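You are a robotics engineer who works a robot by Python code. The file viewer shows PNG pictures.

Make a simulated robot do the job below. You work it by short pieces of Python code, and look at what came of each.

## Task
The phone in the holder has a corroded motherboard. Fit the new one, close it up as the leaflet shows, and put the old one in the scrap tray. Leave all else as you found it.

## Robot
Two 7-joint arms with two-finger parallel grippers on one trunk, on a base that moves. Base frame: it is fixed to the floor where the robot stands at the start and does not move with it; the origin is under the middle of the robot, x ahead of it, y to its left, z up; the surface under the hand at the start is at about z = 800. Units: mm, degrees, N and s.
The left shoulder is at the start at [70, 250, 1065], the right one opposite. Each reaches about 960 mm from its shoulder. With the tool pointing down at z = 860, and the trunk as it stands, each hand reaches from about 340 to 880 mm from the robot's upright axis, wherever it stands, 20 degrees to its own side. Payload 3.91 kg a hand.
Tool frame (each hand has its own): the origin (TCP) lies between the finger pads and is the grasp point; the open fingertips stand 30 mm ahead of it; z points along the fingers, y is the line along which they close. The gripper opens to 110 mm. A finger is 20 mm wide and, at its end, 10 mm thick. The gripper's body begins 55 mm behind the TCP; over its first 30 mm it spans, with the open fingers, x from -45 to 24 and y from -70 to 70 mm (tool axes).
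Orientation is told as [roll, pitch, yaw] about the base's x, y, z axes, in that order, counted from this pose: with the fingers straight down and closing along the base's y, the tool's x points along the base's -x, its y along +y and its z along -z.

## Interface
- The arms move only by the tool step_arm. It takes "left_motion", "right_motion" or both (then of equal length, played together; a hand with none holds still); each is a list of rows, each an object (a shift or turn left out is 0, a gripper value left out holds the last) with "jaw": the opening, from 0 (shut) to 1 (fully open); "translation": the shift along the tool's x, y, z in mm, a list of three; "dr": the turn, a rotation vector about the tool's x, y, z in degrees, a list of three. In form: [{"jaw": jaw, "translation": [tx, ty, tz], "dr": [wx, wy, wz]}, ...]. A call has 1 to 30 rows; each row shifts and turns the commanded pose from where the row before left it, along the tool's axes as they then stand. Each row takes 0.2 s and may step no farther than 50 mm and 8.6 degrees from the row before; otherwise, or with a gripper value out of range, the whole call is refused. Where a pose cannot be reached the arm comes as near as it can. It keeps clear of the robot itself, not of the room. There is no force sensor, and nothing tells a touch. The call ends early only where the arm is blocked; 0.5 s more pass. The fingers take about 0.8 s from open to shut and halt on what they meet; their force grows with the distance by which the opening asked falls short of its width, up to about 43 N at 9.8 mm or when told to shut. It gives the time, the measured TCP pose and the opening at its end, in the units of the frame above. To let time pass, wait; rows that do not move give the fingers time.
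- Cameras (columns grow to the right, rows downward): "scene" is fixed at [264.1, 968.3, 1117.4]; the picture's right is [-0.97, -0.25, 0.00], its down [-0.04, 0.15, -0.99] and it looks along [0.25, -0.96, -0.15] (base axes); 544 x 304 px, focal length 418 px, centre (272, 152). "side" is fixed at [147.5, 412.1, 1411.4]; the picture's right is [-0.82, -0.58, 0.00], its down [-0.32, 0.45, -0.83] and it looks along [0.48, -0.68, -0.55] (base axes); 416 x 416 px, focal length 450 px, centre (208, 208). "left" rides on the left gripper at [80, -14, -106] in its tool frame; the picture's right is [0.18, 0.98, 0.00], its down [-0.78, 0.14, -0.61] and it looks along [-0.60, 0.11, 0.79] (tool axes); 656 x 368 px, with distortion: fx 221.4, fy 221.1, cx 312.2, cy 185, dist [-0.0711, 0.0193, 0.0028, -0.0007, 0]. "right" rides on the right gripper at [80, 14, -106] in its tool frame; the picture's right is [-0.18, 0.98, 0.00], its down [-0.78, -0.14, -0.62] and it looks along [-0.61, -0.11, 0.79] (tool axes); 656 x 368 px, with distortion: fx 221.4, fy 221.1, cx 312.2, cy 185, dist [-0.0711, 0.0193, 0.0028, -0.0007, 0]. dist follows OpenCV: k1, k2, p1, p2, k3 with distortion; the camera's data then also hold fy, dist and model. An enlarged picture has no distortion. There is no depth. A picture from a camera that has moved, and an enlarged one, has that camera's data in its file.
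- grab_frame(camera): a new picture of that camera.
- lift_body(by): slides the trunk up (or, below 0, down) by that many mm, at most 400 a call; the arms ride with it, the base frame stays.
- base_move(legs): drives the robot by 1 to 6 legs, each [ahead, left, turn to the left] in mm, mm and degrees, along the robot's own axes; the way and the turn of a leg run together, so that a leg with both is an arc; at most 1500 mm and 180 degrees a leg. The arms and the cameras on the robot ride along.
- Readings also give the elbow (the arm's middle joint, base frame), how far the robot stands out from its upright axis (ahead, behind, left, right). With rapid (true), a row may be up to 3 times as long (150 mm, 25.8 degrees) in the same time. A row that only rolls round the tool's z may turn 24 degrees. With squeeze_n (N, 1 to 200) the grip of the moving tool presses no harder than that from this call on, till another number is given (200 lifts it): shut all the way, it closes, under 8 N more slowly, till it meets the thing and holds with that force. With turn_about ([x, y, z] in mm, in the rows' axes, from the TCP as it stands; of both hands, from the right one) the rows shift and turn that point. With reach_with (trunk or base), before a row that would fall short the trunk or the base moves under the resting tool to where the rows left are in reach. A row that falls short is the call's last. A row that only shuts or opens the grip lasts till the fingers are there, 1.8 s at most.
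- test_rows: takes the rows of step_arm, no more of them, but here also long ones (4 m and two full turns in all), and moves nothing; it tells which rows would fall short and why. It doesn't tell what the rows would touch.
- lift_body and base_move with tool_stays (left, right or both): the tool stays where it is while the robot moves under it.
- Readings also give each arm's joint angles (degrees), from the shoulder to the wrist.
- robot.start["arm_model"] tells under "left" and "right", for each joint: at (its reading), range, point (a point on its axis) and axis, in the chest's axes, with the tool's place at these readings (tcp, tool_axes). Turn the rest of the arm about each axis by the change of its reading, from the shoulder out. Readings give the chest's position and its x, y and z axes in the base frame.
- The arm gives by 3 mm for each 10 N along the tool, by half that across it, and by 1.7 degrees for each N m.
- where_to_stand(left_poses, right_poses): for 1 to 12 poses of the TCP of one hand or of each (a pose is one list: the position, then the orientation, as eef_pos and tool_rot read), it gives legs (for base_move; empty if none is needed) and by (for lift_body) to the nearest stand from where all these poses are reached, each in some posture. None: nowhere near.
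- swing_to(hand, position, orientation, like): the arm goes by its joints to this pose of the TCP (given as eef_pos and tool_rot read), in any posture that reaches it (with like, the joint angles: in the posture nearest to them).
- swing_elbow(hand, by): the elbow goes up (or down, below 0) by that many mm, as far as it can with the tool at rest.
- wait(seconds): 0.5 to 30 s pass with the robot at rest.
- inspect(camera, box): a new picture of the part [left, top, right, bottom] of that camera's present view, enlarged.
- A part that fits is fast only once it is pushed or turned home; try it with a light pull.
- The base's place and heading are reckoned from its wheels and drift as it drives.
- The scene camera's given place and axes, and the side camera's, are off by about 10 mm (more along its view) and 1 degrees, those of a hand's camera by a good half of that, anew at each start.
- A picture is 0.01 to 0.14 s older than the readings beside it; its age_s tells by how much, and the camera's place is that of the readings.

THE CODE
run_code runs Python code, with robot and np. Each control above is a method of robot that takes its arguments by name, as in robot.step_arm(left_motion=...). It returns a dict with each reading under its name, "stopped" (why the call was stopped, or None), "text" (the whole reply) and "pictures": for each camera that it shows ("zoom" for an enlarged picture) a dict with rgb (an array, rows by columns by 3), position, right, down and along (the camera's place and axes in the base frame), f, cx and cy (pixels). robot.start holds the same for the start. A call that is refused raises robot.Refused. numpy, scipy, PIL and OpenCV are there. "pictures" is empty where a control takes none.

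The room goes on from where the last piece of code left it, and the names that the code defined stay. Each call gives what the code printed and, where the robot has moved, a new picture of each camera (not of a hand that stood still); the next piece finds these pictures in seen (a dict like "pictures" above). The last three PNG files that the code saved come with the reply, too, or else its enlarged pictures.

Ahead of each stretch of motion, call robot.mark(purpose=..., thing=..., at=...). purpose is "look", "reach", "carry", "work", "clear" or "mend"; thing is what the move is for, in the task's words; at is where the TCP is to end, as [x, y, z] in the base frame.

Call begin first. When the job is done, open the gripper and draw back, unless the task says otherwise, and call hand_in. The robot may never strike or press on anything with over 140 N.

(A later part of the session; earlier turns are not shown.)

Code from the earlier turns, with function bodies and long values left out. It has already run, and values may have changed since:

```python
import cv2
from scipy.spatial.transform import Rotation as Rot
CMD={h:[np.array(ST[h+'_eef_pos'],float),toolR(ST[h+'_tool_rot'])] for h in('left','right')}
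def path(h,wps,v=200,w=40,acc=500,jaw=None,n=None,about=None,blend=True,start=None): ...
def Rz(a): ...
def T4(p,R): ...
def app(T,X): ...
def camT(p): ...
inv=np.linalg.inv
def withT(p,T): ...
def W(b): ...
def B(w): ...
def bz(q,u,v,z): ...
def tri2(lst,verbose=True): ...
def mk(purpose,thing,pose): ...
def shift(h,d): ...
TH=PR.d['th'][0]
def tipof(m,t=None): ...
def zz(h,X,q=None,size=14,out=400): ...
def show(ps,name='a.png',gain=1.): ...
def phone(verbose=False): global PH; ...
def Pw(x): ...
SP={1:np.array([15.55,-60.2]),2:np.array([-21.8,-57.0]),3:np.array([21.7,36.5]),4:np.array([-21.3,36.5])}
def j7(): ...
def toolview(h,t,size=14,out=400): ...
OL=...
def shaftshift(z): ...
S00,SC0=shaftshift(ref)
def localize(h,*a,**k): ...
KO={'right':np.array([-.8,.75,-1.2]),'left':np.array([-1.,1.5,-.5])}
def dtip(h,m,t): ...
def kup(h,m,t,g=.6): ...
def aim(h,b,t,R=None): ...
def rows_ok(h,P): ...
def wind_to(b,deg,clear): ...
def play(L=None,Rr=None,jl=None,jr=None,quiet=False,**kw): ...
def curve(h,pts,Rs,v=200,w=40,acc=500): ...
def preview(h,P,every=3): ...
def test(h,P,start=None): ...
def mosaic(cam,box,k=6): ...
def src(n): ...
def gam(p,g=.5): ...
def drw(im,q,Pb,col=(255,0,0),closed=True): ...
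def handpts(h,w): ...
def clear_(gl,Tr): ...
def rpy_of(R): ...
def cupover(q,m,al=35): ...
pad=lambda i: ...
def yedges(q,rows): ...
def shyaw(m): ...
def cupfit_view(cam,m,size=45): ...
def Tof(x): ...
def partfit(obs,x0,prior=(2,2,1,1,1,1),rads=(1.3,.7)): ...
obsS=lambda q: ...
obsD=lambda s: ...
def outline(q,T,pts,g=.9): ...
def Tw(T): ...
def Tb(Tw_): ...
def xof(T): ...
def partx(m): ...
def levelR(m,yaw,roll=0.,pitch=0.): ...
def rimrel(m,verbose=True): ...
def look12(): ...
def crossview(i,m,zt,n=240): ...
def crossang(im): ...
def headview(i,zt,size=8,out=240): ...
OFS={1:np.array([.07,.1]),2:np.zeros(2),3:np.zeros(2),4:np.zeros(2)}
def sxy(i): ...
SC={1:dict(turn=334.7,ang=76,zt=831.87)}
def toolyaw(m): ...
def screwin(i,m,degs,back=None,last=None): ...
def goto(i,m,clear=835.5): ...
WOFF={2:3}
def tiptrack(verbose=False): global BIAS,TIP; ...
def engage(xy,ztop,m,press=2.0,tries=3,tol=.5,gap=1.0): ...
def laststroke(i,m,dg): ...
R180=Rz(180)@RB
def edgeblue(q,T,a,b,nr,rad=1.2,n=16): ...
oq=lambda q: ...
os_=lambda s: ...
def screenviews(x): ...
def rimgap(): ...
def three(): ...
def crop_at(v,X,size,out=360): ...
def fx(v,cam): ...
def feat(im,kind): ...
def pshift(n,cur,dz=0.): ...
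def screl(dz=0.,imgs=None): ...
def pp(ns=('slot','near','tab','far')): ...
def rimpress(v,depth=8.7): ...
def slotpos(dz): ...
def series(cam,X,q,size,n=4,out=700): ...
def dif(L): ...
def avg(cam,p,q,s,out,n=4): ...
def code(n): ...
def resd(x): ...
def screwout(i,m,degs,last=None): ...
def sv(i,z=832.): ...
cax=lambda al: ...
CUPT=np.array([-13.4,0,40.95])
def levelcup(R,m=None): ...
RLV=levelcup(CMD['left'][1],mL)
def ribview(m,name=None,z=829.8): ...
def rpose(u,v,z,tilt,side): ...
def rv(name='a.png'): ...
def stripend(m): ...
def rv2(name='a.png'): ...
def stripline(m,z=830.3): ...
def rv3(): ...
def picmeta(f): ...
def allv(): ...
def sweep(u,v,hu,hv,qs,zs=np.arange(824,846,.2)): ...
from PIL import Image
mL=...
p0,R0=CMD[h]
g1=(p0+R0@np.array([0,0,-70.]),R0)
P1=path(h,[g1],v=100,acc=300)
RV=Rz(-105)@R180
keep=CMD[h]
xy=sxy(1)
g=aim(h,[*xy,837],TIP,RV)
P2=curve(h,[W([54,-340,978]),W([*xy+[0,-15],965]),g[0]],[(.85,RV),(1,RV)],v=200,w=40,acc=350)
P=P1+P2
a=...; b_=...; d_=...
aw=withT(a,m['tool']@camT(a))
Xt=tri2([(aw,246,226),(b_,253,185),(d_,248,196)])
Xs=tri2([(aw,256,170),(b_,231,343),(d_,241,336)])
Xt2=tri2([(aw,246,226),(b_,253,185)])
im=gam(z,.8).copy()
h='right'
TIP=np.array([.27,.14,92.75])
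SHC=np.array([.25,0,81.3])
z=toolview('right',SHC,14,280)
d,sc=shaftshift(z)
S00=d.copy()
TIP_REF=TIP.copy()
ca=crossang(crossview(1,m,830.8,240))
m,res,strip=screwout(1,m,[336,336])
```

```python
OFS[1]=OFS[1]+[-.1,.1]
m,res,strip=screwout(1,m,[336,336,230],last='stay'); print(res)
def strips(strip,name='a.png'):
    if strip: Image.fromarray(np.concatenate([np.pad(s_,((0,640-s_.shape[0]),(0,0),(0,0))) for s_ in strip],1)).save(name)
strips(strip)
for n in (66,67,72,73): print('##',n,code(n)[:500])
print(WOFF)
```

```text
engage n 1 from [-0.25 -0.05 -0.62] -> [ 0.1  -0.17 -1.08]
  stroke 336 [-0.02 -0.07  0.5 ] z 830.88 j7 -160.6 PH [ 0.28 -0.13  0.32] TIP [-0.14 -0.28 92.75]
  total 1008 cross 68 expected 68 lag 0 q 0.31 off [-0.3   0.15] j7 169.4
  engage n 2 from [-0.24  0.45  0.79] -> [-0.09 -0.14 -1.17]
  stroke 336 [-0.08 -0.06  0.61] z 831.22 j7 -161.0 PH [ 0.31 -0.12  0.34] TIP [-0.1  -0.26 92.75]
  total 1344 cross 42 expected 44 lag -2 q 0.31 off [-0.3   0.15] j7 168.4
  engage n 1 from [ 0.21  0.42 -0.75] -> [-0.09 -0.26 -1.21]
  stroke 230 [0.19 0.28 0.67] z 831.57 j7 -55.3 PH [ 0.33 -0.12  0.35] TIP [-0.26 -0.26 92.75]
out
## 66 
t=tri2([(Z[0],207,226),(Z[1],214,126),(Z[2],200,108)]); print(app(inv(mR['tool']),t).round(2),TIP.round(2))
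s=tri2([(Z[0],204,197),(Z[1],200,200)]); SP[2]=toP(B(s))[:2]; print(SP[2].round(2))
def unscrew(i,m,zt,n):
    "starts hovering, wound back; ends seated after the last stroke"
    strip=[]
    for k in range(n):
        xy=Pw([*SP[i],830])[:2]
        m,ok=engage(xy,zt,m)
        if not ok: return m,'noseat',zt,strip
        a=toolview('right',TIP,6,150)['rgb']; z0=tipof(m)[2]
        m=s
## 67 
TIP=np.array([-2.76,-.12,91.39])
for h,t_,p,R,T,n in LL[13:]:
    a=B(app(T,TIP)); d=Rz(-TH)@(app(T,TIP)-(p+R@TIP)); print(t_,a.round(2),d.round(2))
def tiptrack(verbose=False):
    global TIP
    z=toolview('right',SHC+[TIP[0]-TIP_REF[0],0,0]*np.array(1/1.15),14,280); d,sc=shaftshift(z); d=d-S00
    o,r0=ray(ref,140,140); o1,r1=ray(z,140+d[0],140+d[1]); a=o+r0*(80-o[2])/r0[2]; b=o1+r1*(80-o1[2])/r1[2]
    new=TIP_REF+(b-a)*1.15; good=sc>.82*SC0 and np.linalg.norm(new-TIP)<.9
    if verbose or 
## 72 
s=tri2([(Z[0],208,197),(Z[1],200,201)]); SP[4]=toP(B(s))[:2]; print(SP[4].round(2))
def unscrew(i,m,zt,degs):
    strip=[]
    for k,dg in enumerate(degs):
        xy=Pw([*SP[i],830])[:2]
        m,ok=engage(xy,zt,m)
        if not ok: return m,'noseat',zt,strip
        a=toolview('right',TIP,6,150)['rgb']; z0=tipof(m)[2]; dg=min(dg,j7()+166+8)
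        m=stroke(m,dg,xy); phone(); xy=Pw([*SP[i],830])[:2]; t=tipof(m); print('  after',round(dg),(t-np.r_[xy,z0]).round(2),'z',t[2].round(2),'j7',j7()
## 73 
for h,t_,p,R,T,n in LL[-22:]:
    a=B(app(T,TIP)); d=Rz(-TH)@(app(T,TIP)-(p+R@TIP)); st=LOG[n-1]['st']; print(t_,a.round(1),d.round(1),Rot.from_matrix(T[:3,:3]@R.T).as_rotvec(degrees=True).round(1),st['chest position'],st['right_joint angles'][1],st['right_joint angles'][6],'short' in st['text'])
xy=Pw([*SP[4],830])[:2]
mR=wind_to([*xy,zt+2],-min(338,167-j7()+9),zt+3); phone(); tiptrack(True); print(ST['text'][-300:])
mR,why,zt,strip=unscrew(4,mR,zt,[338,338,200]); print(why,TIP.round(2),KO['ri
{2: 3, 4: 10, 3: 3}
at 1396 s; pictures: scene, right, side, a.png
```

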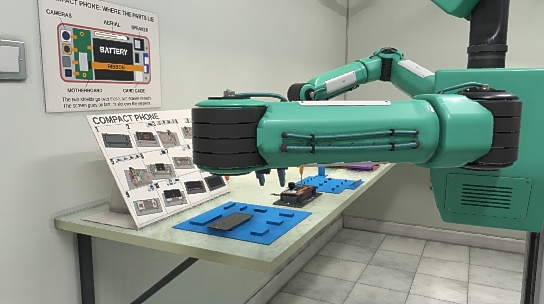

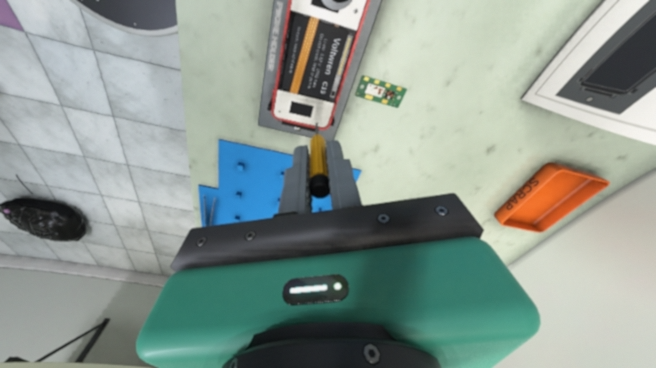

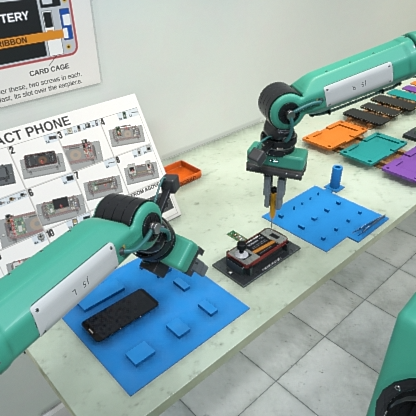

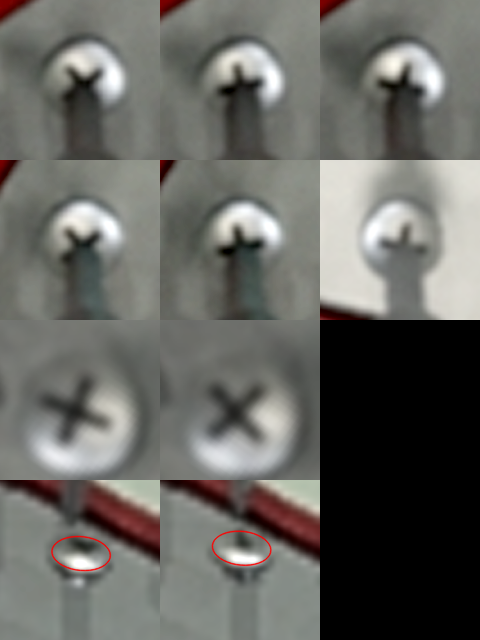

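```python
h='right'; HR=handpts('right',13); HR.pop('tw',None); HL=handpts('left',44); HL.pop('tw',None); print(HR.keys(),HL.keys())
xy=sxy(3); print(min(clear_(tuple(CMD['left']),T4(*aim(h,[*xy,829],TIP,Rz(a_)@R180)))[0] for a_ in range(0,360,15)))
mk('mend','screw 3',aim(h,[*xy,833],TIP))
m=wind_to([*xy,833.3],-(168-j7()+6-4),835.8); phone(); tiptrack(True); print(tipof(m).round(2),sxy(3),j7())
a=toolview('right',TIP,10,420); aw=withT(a,m['tool']@camT(a)); cv=crossview(3,m,830.8,240); ca=crossang(cv); print(ca)
b_=avg('side',[*xy,832],None,12,420,2); c_=avg('left',[*xy,832],mL,12,420,2); d_=zz('scene',[10,42,850],None,70,420)
show([gam(a,.8),gam(b_,.8),gam(c_,.8),gam(d_,.8)],'a.png')
p0,R0=CMD['right']; c0=p0+R0@TIP-[0,0,4]
test('right',[(c0-R0@Rz(-a_)@TIP,R0@Rz(-a_)) for a_ in np.linspace(0,330,16)])
```

```text
dict_keys(['fing', 'body', 'cam']) dict_keys(['fing', 'body', 'cam'])
(21, 'cam', 'cam')
time_s: 1399.0
left_eef_pos: [527.6, -59.1, 907.6]
left_tool_rot: [0.2, 38.7, 89.7]
left_width: 43.7
left_joint angles: [90.3, 38.7, -91.1, 113.7, -84.4, 50.8, -9.5]
left_elbow: [459.8, 423.4, 1063.4]
right_eef_pos: [518.8, -223.7, 925.5]
right_tool_rot: [-0.2, 0.5, 63.2]
right_width: 12.6
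right_joint angles: [-58.3, 147.0, 57.8, 108.1, -68.4, 70.6, 172.5]
right_elbow: [298.9, -499.9, 1237.3]
right hand out of reach, approached as far as the arm can: row 15 (row 15: joint 2, 7 at its end (1 is at the shoulder); short by 1.0 mm and 5.0 degrees)
right joints allow a turn about the tool's z of: [0.0, -340.0]
trunk travel left (down, up): [-500.0, 440.0]
robot x, y, heading: [-0.2, -3.2, -8.3]
stands out: [606.0, 290.0, 553.0, 536.0]
chest position: [5.1, -0.3, 1062.7]
chest axes: [[0.9901, -0.14, -0.0041], [0.14, 0.9902, -0.0002], [0.004, -0.0004, 1.0]]
  tip [-0.26 -0.24 92.75] score 0.8 
[ 21.52  36.64 832.72] [21.60433544 36.54203448] 172.5
(0.28461652994155884, 84, np.float64(0.05), np.float64(0.25))
every row is in reach
at 1399 s; pictures: scene, right, side, a.png
```

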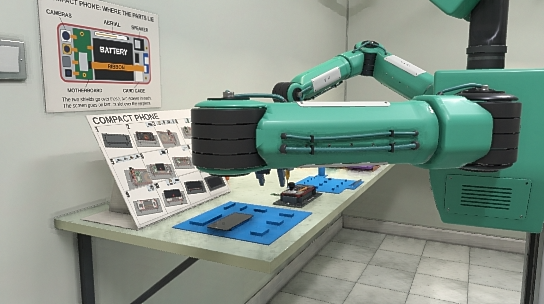

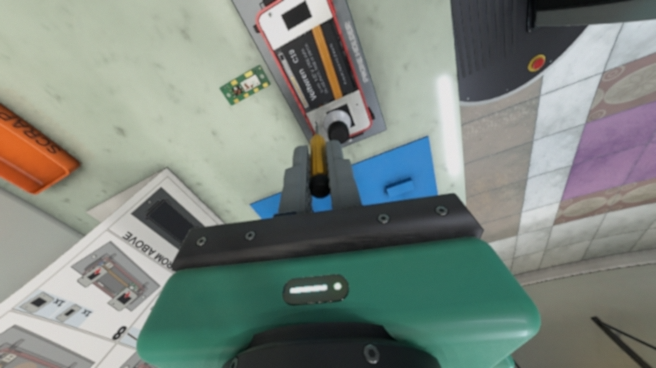

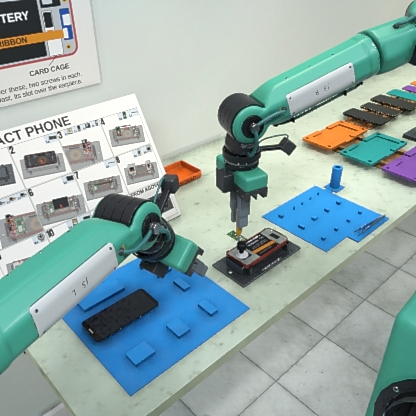

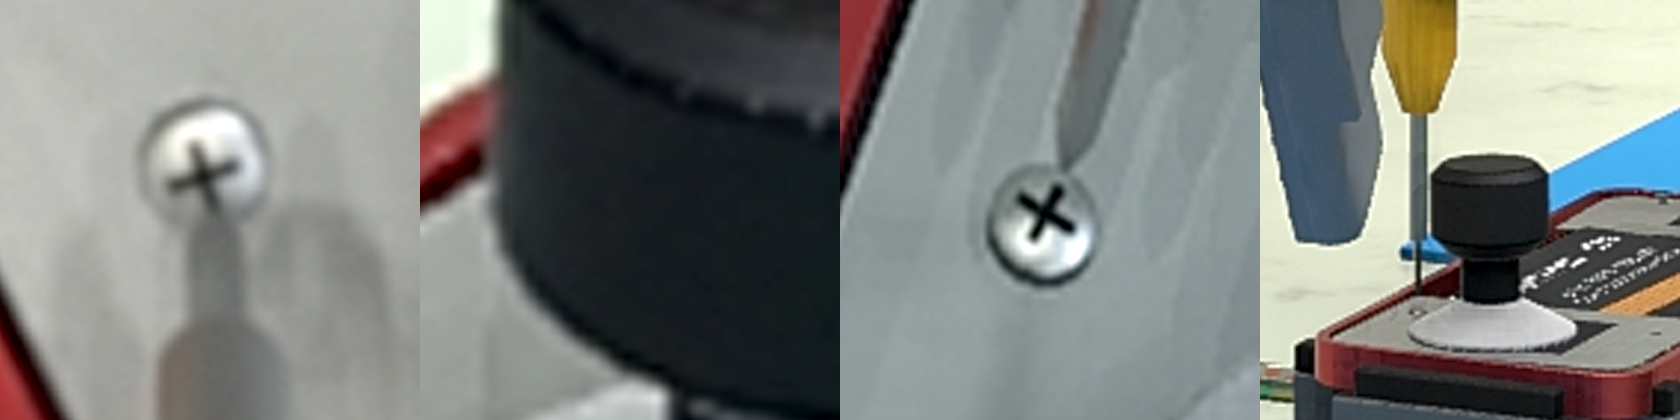

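```python
h='right'
dr=Rot.from_matrix(CMD[h][1].T@m['tool'][:3,:3]).as_rotvec(degrees=True); print(dr.round(2),dtip(h,m,TIP).round(2),KO[h].round(2))
CMD[h][1]=CMD[h][1]@Rz(dr[2]+.2); 
SC[3]=dict(turn=0,ang=ca[1],zt=830.8,up=0.); OFS[3]=np.array([0.03,.3])
m,res,strip=screwout(3,m,[328,320,320]); print(res); strips(strip)
```

```text
[ 0.05  0.37 -5.36] [-0.12  0.13  0.46] [-0.1   0.06  1.07]
  engage n 0 from [ 0.12  0.04 -0.92] -> [ 0.25 -0.79 -0.33]
  engage n 2 from [-0.04  0.14 -0.12] -> [ 0.15 -0.17 -0.67]
  stroke 328 [-0.12  0.08  0.03] z 830.16 j7 -152.8 PH [ 0.35 -0.09  0.35] TIP [-0.37 -0.27 92.75]
  total 328 cross 72 expected 52 lag 20 q 0.31 off [0.  0.2] j7 172.5
lag
at 1408 s; pictures: scene, side, a.png
```

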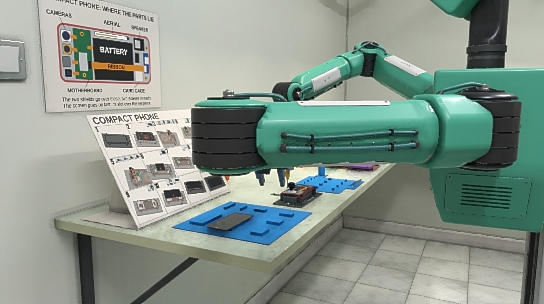

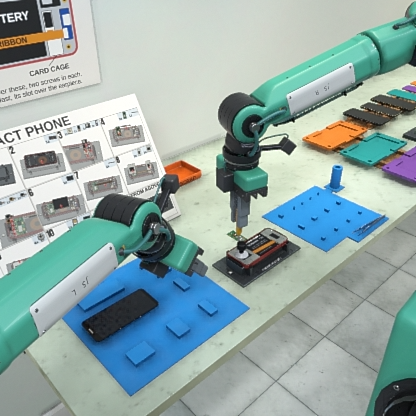

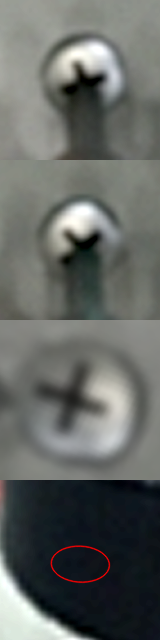

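```python
SC[3]['turn']=258; SC[3]['zt']=831.05
m,res,strip=screwout(3,m,[320,320]); print(res); strips(strip)
c_=avg('left',[*sxy(3),832],mL,12,420,2); Image.fromarray(gam(c_,.8)).save('b.png')
```

```text
engage n 2 from [0.07 0.04 0.65] -> [ 0.15 -0.07 -0.99]
  stroke 320 [-0.18  0.12  0.38] z 830.45 j7 -145.9 PH [ 0.5  -0.09  0.22] TIP [-0.36 -0.29 92.75]
  total 578 cross 32 expected 32 lag 0 q 0.33 off [0.05 0.25] j7 172.3
  engage n 2 from [-0.27 -0.27 -0.22] -> [ 0.09 -0.01 -1.06]
  stroke 320 [-0.07  0.2   0.4 ] z 830.7 j7 -145.3 PH [ 0.54 -0.06  0.16] TIP [-0.45 -0.44 92.75]
  total 898 cross 82 expected 82 lag 0 q 0.29 off [0.  0.2] j7 172.6
done
at 1424 s; pictures: scene, side, a.png, b.png
```

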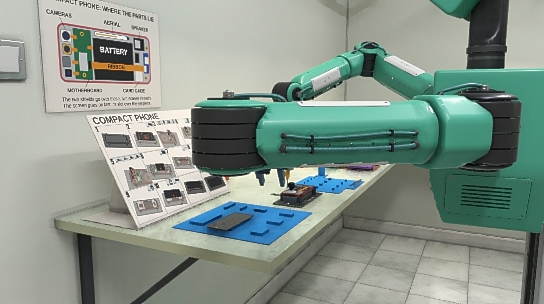

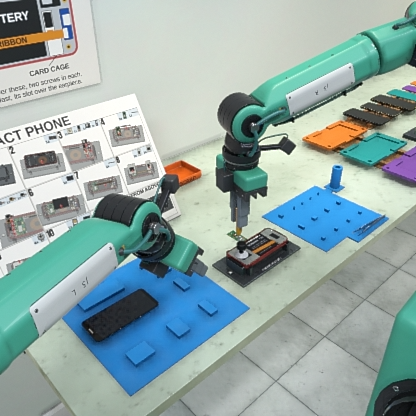

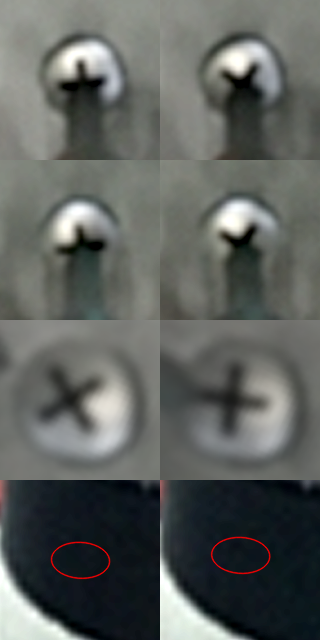

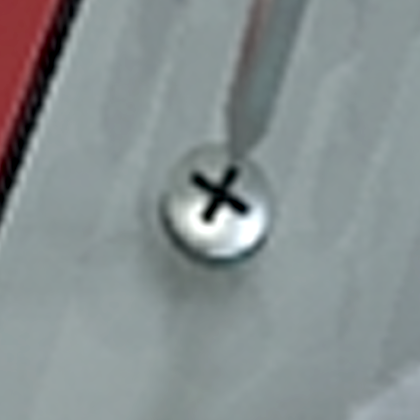

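```python
m,res,strip=screwout(3,m,[330,330],last='stay'); print(res); strips(strip)
c_=avg('left',[*sxy(3),832],mL,12,420,2); Image.fromarray(gam(c_,.8)).save('b.png')
```

```text
engage n 0 from [ 0.18 -0.02 -0.63] -> [ 0.12 -0.05 -1.12]
  stroke 330 [-0.02  0.19  0.56] z 831.12 j7 -155.2 PH [ 0.59 -0.06  0.13] TIP [-0.69 -0.4  92.75]
  total 1228 cross 50 expected 52 lag -2 q 0.3 off [0.1 0.2] j7 172.4
  engage n 0 from [ 0.29 -0.06 -0.45] -> [-0.01 -0.27 -1.15]
  stroke 330 [-0.09  0.44  0.55] z 831.4 j7 -154.9 PH [ 0.63 -0.07  0.05] TIP [-0.47 -0.36 92.75]
out
at 1436 s; pictures: scene, right, side, a.png, b.png
```

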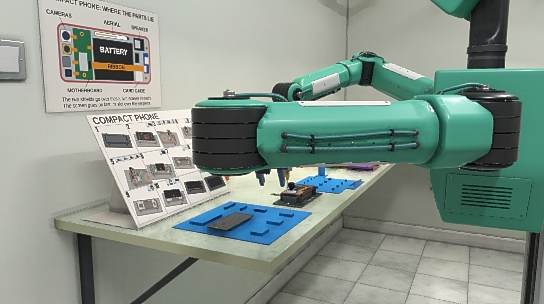

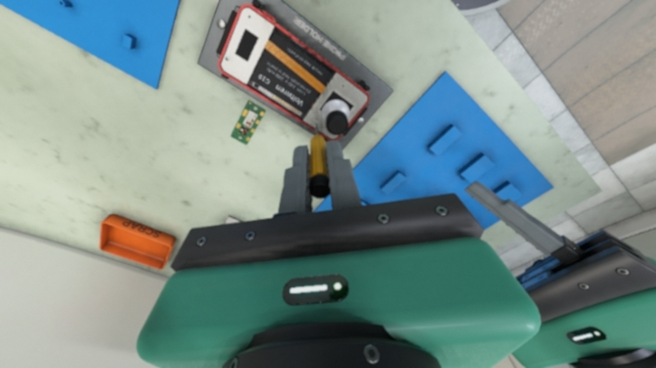

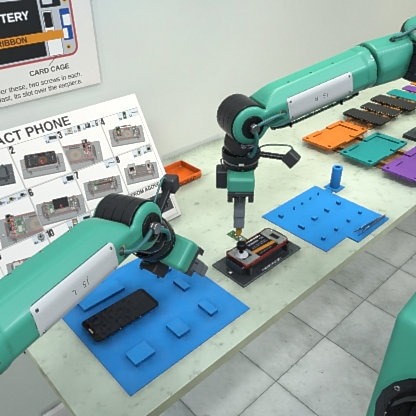

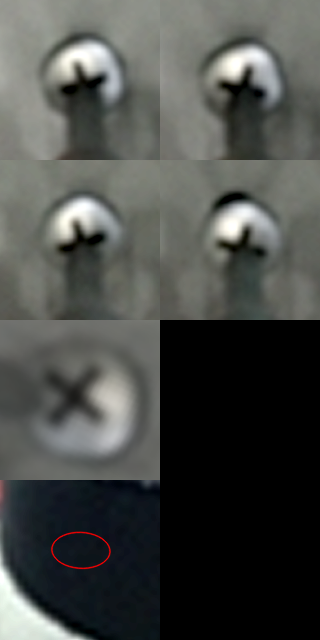

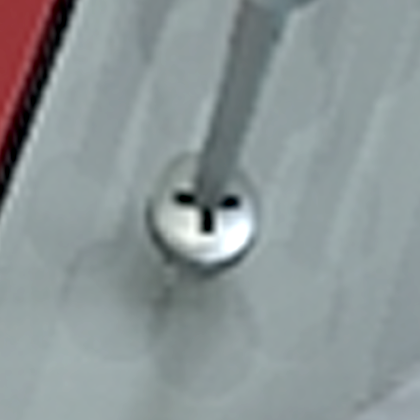

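```python
q=mosaic('side',[0,90,185,250],6); print(q['rgb'].shape); Image.fromarray(cv2.resize(q['rgb'],None,fx=1.5,fy=1.5,interpolation=cv2.INTER_CUBIC)).save('a.png')
q=mosaic('scene',[30,0,235,225],6); Image.fromarray(q['rgb']).save('b.png')
```

```text
(1062, 1182, 3)
at 1436 s; pictures: a.png, b.png
```

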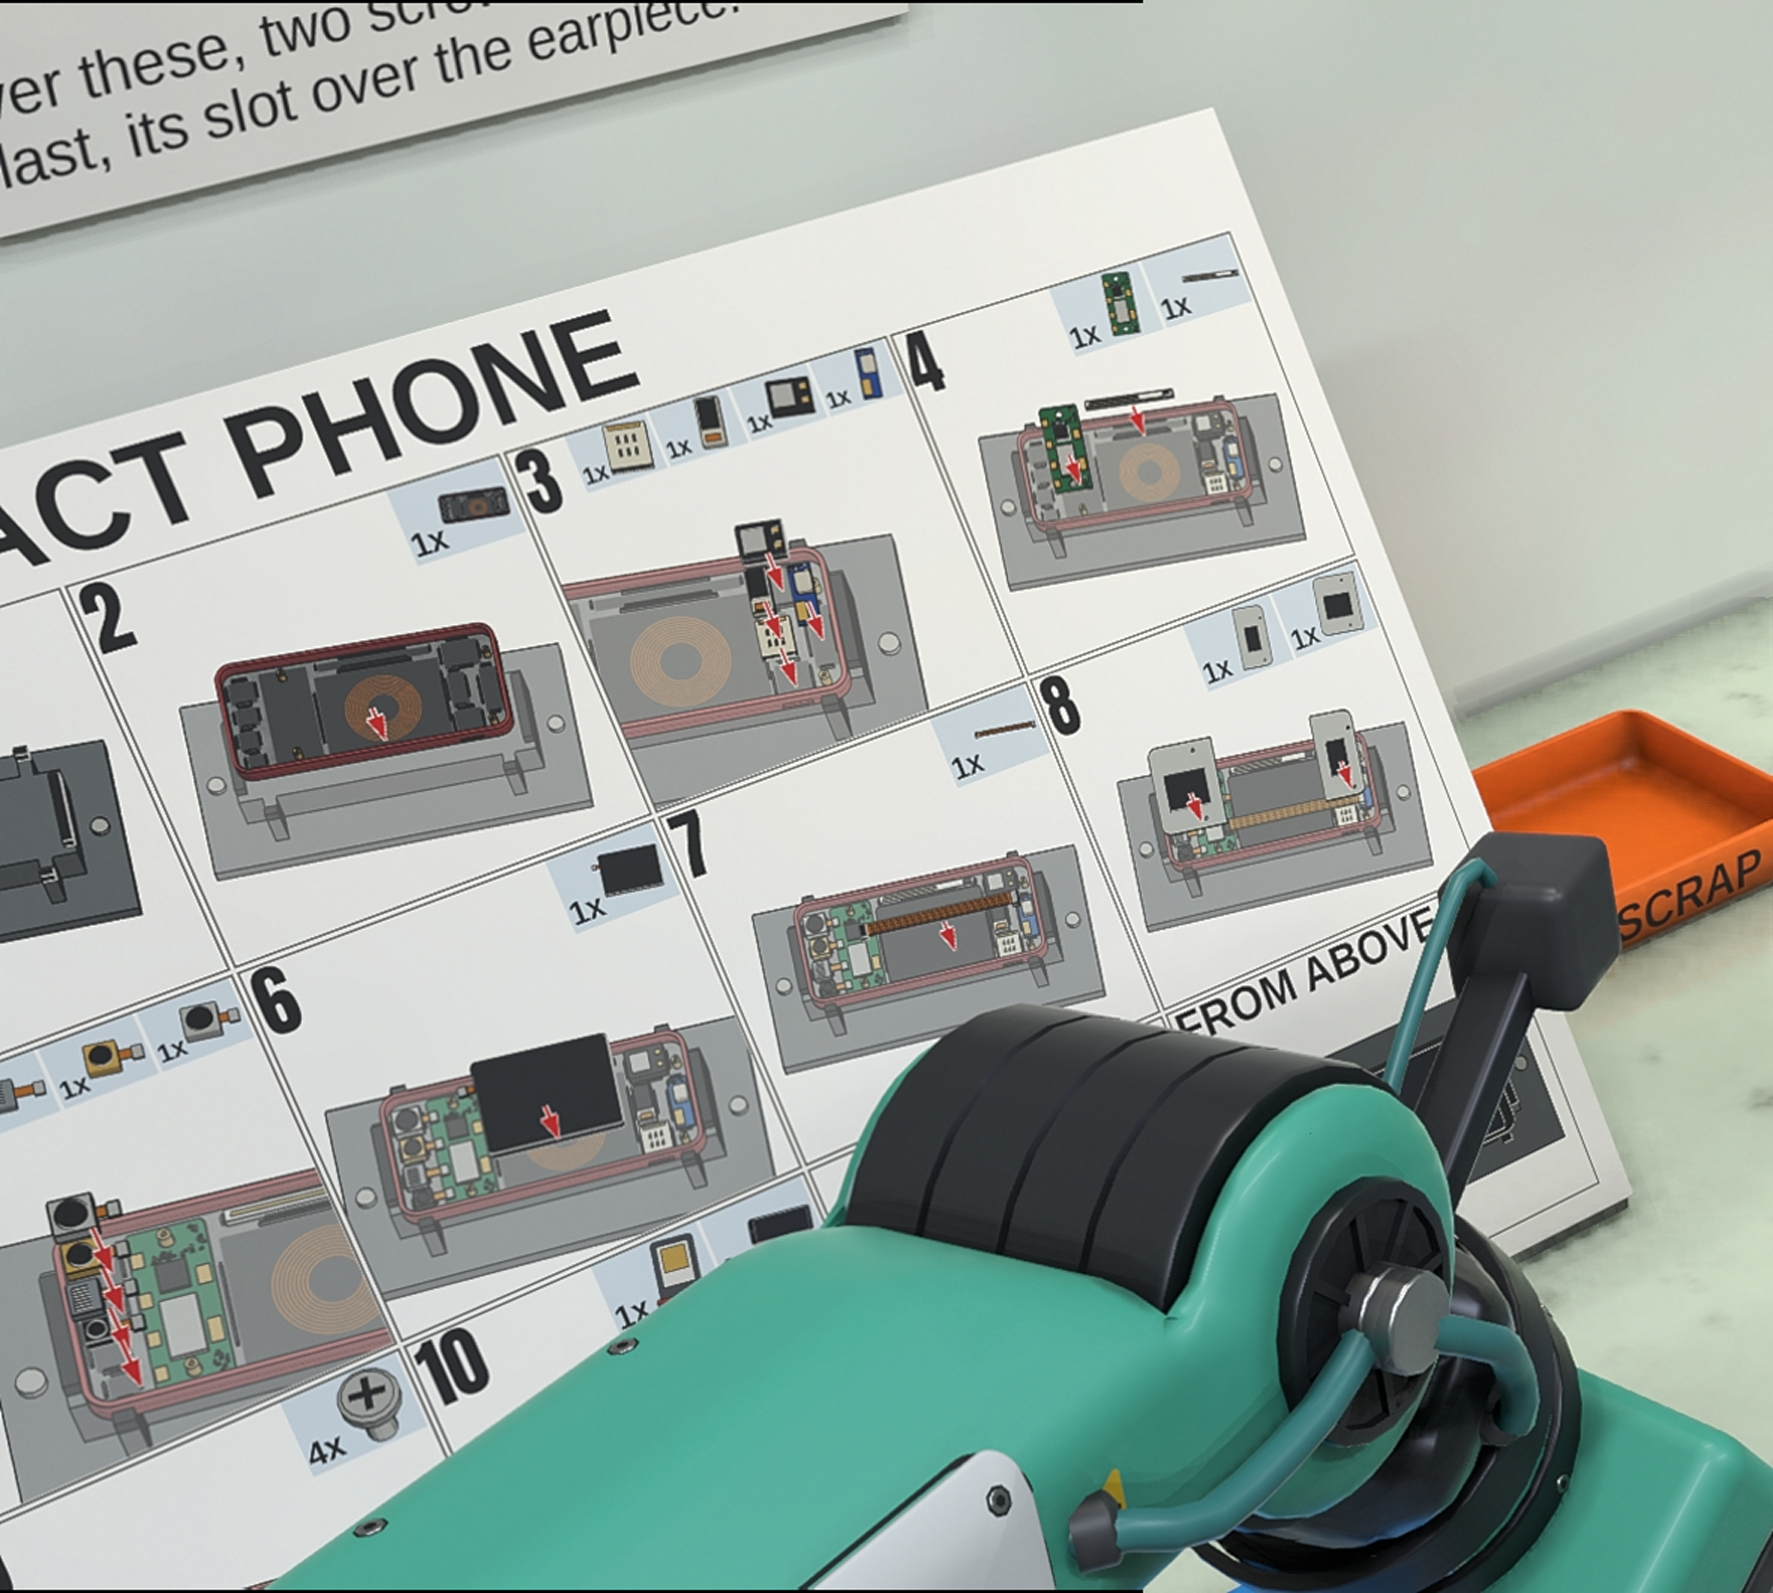

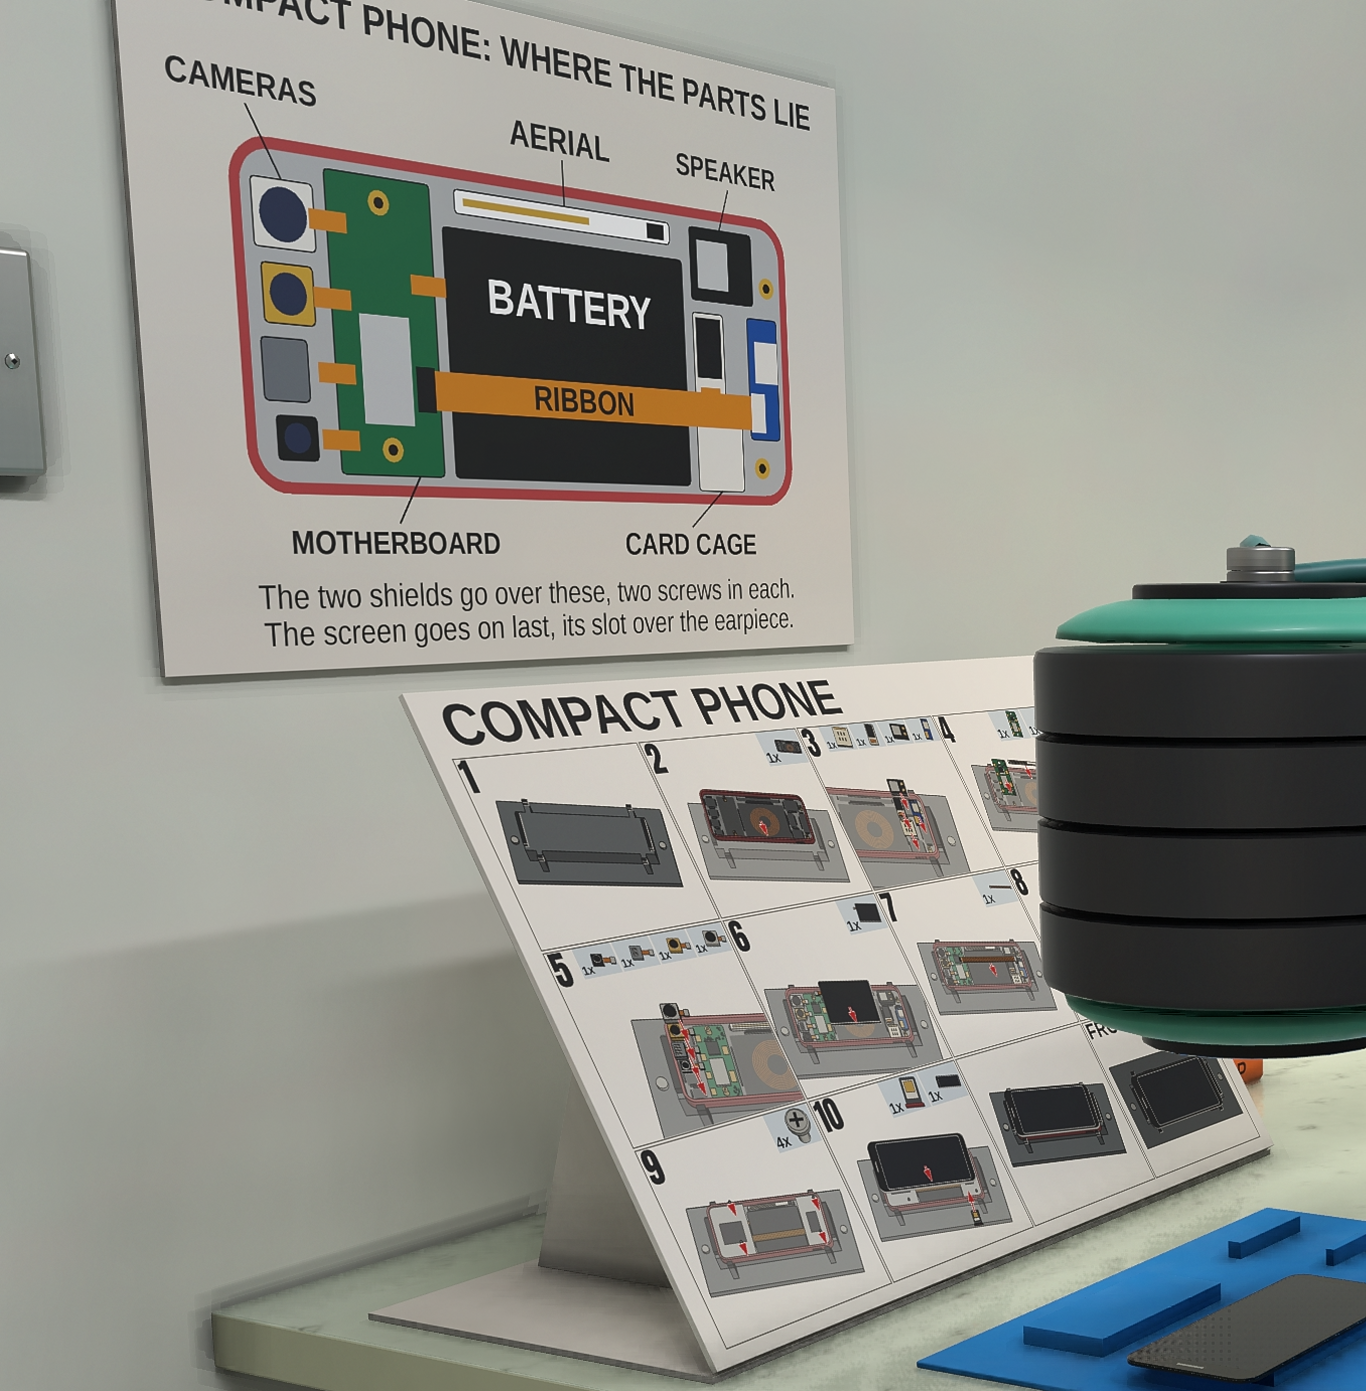

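```python
h='right'; p0,R0=CMD[h]; c0=p0+R0@TIP
# right: up, then aside while the wrist unwinds
KO[h]=np.array([0,.6,1.5]); c1=W([22,-185,850])-Rz(TH)@KO[h]
cs=[c0+[0,0,3],c0+[0,0,9]]; an=[0,0]; n=9
for i in range(1,n+1):
    a_=.5-.5*np.cos(np.pi*i/n); cs.append(cs[1]+(c1-cs[1])*a_); an.append(-8.3*i)
tot=-(toolyaw(m)*0+ (j7()*-1+25)); rest=-170-an[-1]; k=int(np.ceil(abs(rest)/23))
for i in range(1,k+1): cs.append(c1); an.append(an[n+1]+rest*i/k)
PR_=[(c-R0@Rz(-a_)@TIP,R0@Rz(-a_)) for c,a_ in zip(cs,an)]
KO['left']=np.array([1.4,3.5,.2]); cb=np.array([4.5,46.8,830.6]); gl=aim('left',cb+[0,24,30],CUPT,RLV)
PL=[tuple(CMD['left'])]*7+path('left',[gl],v=120,acc=200)
N=max(len(PL),len(PR_)); print(min(clear_(PL[min(i,len(PL)-1)],T4(*PR_[min(i,len(PR_)-1)]))[0] for i in range(N)))
if rows_ok(h,PR_) and test(h,PR_):
    mk('mend','suction cup on the big shield',gl); play(PL,PR_)
    mL=localize('left'); m=localize(h); phone(True)
    ims=[zz(c,cb+[0,0,16],q,60,520) for c,q in(('left',mL),('right',m),('scene',None))]
    def cupat(q,b_,ax=(0,0,1)):
        im=gam(q,.7).copy(); ax=np.array(ax,float)
        for r_,h_,col in ((14,.5,(255,0,0)),(7.4,30,(0,255,0))):
            drw(im,q,[np.array(b_)+h_*ax+r_*np.array([np.cos(t),np.sin(t),0]) for t in np.linspace(0,6.283,40)],col)
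        return im
    Image.fromarray(np.concatenate([cupat(q,cb,(.03,0,1)) for q in ims],1)).save('a.png')
    Image.fromarray(np.concatenate([gam(avg('left',[*sxy(i),831],mL,12,400,2),.8) for i in (3,1)]+[gam(avg('scene',[*sxy(i),831],None,16,400,3),.8) for i in (3,1)],1)).save('b.png')
```

```text
(47, 'cam', 'body')
every row is in reach
left t 1440.4 pos [ 508.7 -175.5  902. ] rot [-0.2, 38.3, 89.5] w 43.7 err [ 0.  -2.2  1.2] [ 0.12 -0.03  0.02] q [91.3, 22.1, -93.2, 105.8, -91.1, 48.7, 1.8]
right t 1440.4 pos [ 475.6 -441.5  942.5] rot [-0.1, -0.2, -137.0] w 12.6 err [-2.  -1.6  1.1] [-0.09  0.22 -0.43] q [-38.5, 126.1, 33.2, 109.2, -66.7, 71.7, -14.1]
left loc n 8 4 58 med 0.06 0.23 0.09 sd 0.1 B [  2.69  84.77 901.15] -cmd [2.52 2.81 0.35] [0.14 0.09 0.33]
right loc n 12 2 92 med 0.11 0.28 0.16 sd 0.09 B [  24.   -183.93  942.58] -cmd [1.46 1.59 1.29] [-0.17  0.11  0.  ]
 phone [ 0.61 -0.06  0.11] [('of', 19, np.float64(-0.19)), ('or', 30, np.float64(0.02)), ('in', 29, np.float64(0.01)), ('il', 30, np.float64(-0.07))]
at 1440 s; pictures: scene, right, left, side, a.png, b.png
```

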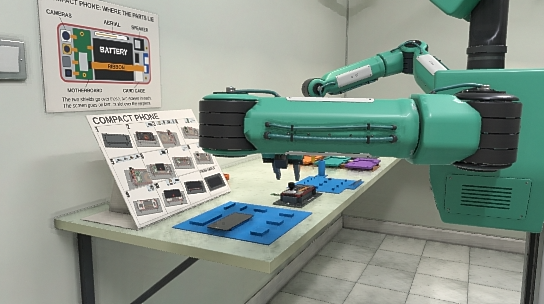

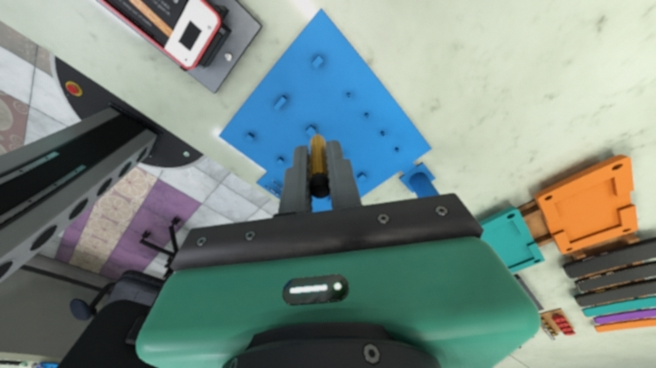

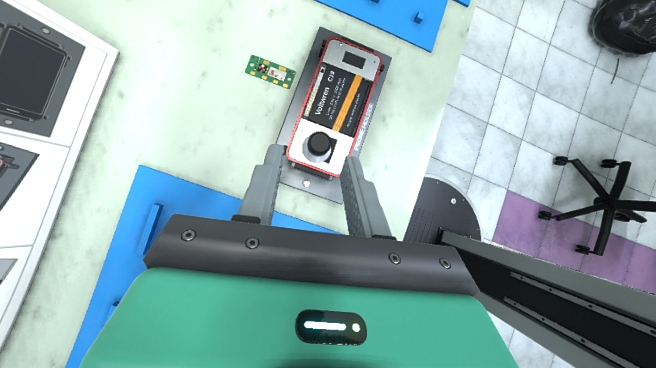

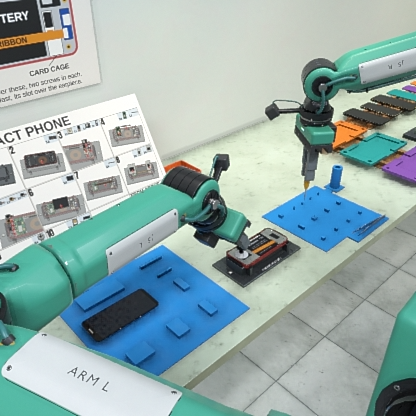

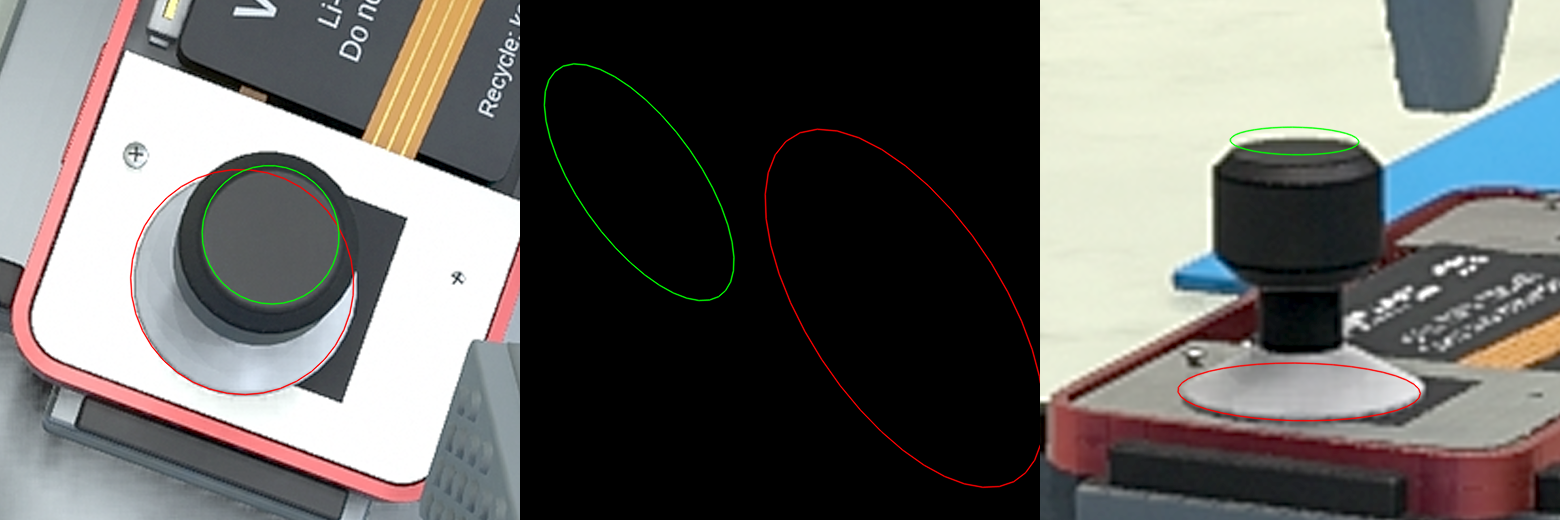

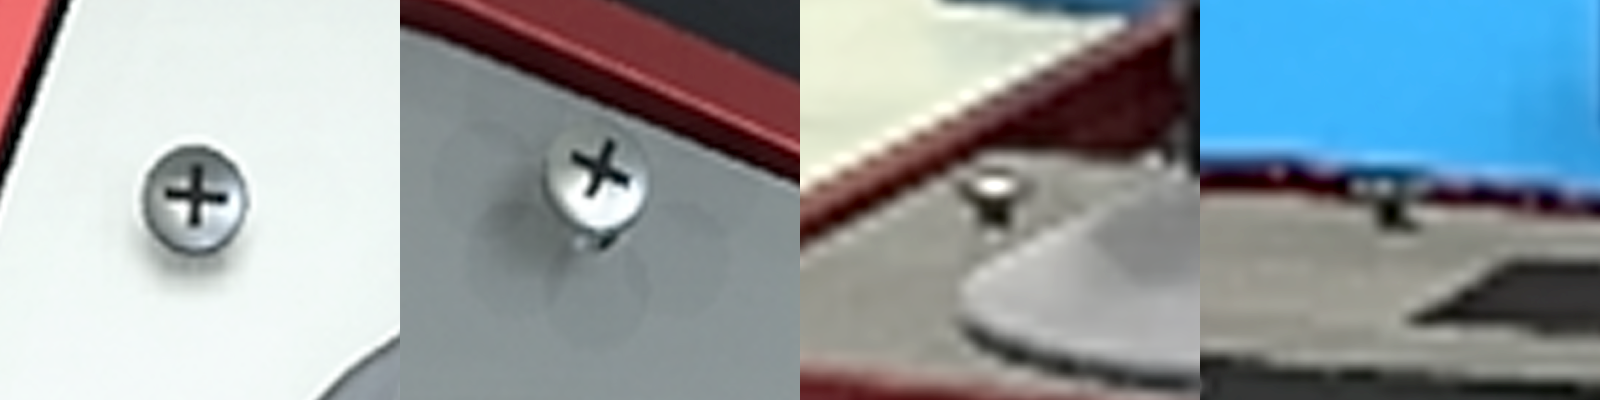

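```python
h='left'; kup(h,mL,CUPT,.6); cb=np.array([4.3,46.8,830.2]); g=aim(h,cb,CUPT,RLV); mk('mend','suction cup on the big shield',g)
P=path(h,[aim(h,cb+[0,4,8],CUPT,RLV),g],v=45,acc=150); play(P,jl=list(np.linspace(44,28,len(P))))
mL=localize(h); e=cb-B(app(mL['tool'],CUPT)); print(e.round(2))
if np.abs(e).max()<1.8:
    g=shift(h,e*.7); play([g]*5,jl=[24,21,0,0,0],squeeze_n=200); mL=localize(h); c0=B(app(mL['tool'],CUPT)); print(c0.round(2)); kup(h,mL,CUPT,.7)
    g=shift(h,[0,0,3.]); mk('mend','big shield',g); play(path(h,[g],v=6,acc=40)); mL=localize(h); print(B(app(mL['tool'],CUPT)).round(2)); pp(('near','tab'))
    Image.fromarray(np.concatenate([gam(avg('scene',[0,42,835],None,70,700,2),.7),gam(zz('left',[0,40,832],mL,70,700),.8)],1)).save('a.png')
```

```text
left t 1441.8 pos [ 504.5 -198.6  870.7] rot [-0.1, 38.2, 89.5] w 27.6 err [ 1.4 -2.2  0.4] [ 0.22  0.05 -0.04] q [88.9, 18.5, -94.9, 103.3, -94.8, 46.8, 3.6]
left loc n 9 3 50 med 0.04 0.32 0.08 sd 0.08 B [  2.53  60.68 870.45] -cmd [3.26 2.43 0.11] [0.15 0.17 0.29]
[-1.13  0.64  0.21]
left t 1443.2 pos [ 503.7 -196.5  870.8] rot [-0.1, 38.4, 89.5] w 18.4 err [ 1.3 -0.7  0.3] [ 0.02  0.05 -0.04] q [88.8, 18.7, -94.9, 103.8, -95.1, 46.7, 3.9]
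left loc n 10 2 51 med 0.05 0.45 0.07 sd 0.08 B [  0.65  61.59 870.5 ] -cmd [2.2  2.86 0.01] [-0.02  0.11  0.29]
[  3.6   46.95 830.08]
left t 1444.5 pos [ 502.7 -196.3  873.9] rot [0.0, 38.4, 89.6] w 18.4 err [ 0.3 -0.5  0.4] [0.02 0.13 0.  ] q [89.0, 18.8, -94.7, 103.8, -94.6, 47.0, 3.8]
left loc n 10 2 52 med 0.04 0.47 0.07 sd 0.08 B [  0.35  61.89 873.74] -cmd [1.91 3.16 0.19] [0.02 0.2  0.25]
[  3.23  47.28 833.3 ]
{'near': ([-0.44, 0.11], 0.997), 'tab': ([-0.47, 0.01], 0.988)}
at 1445 s; pictures: scene, left, side, a.png
```

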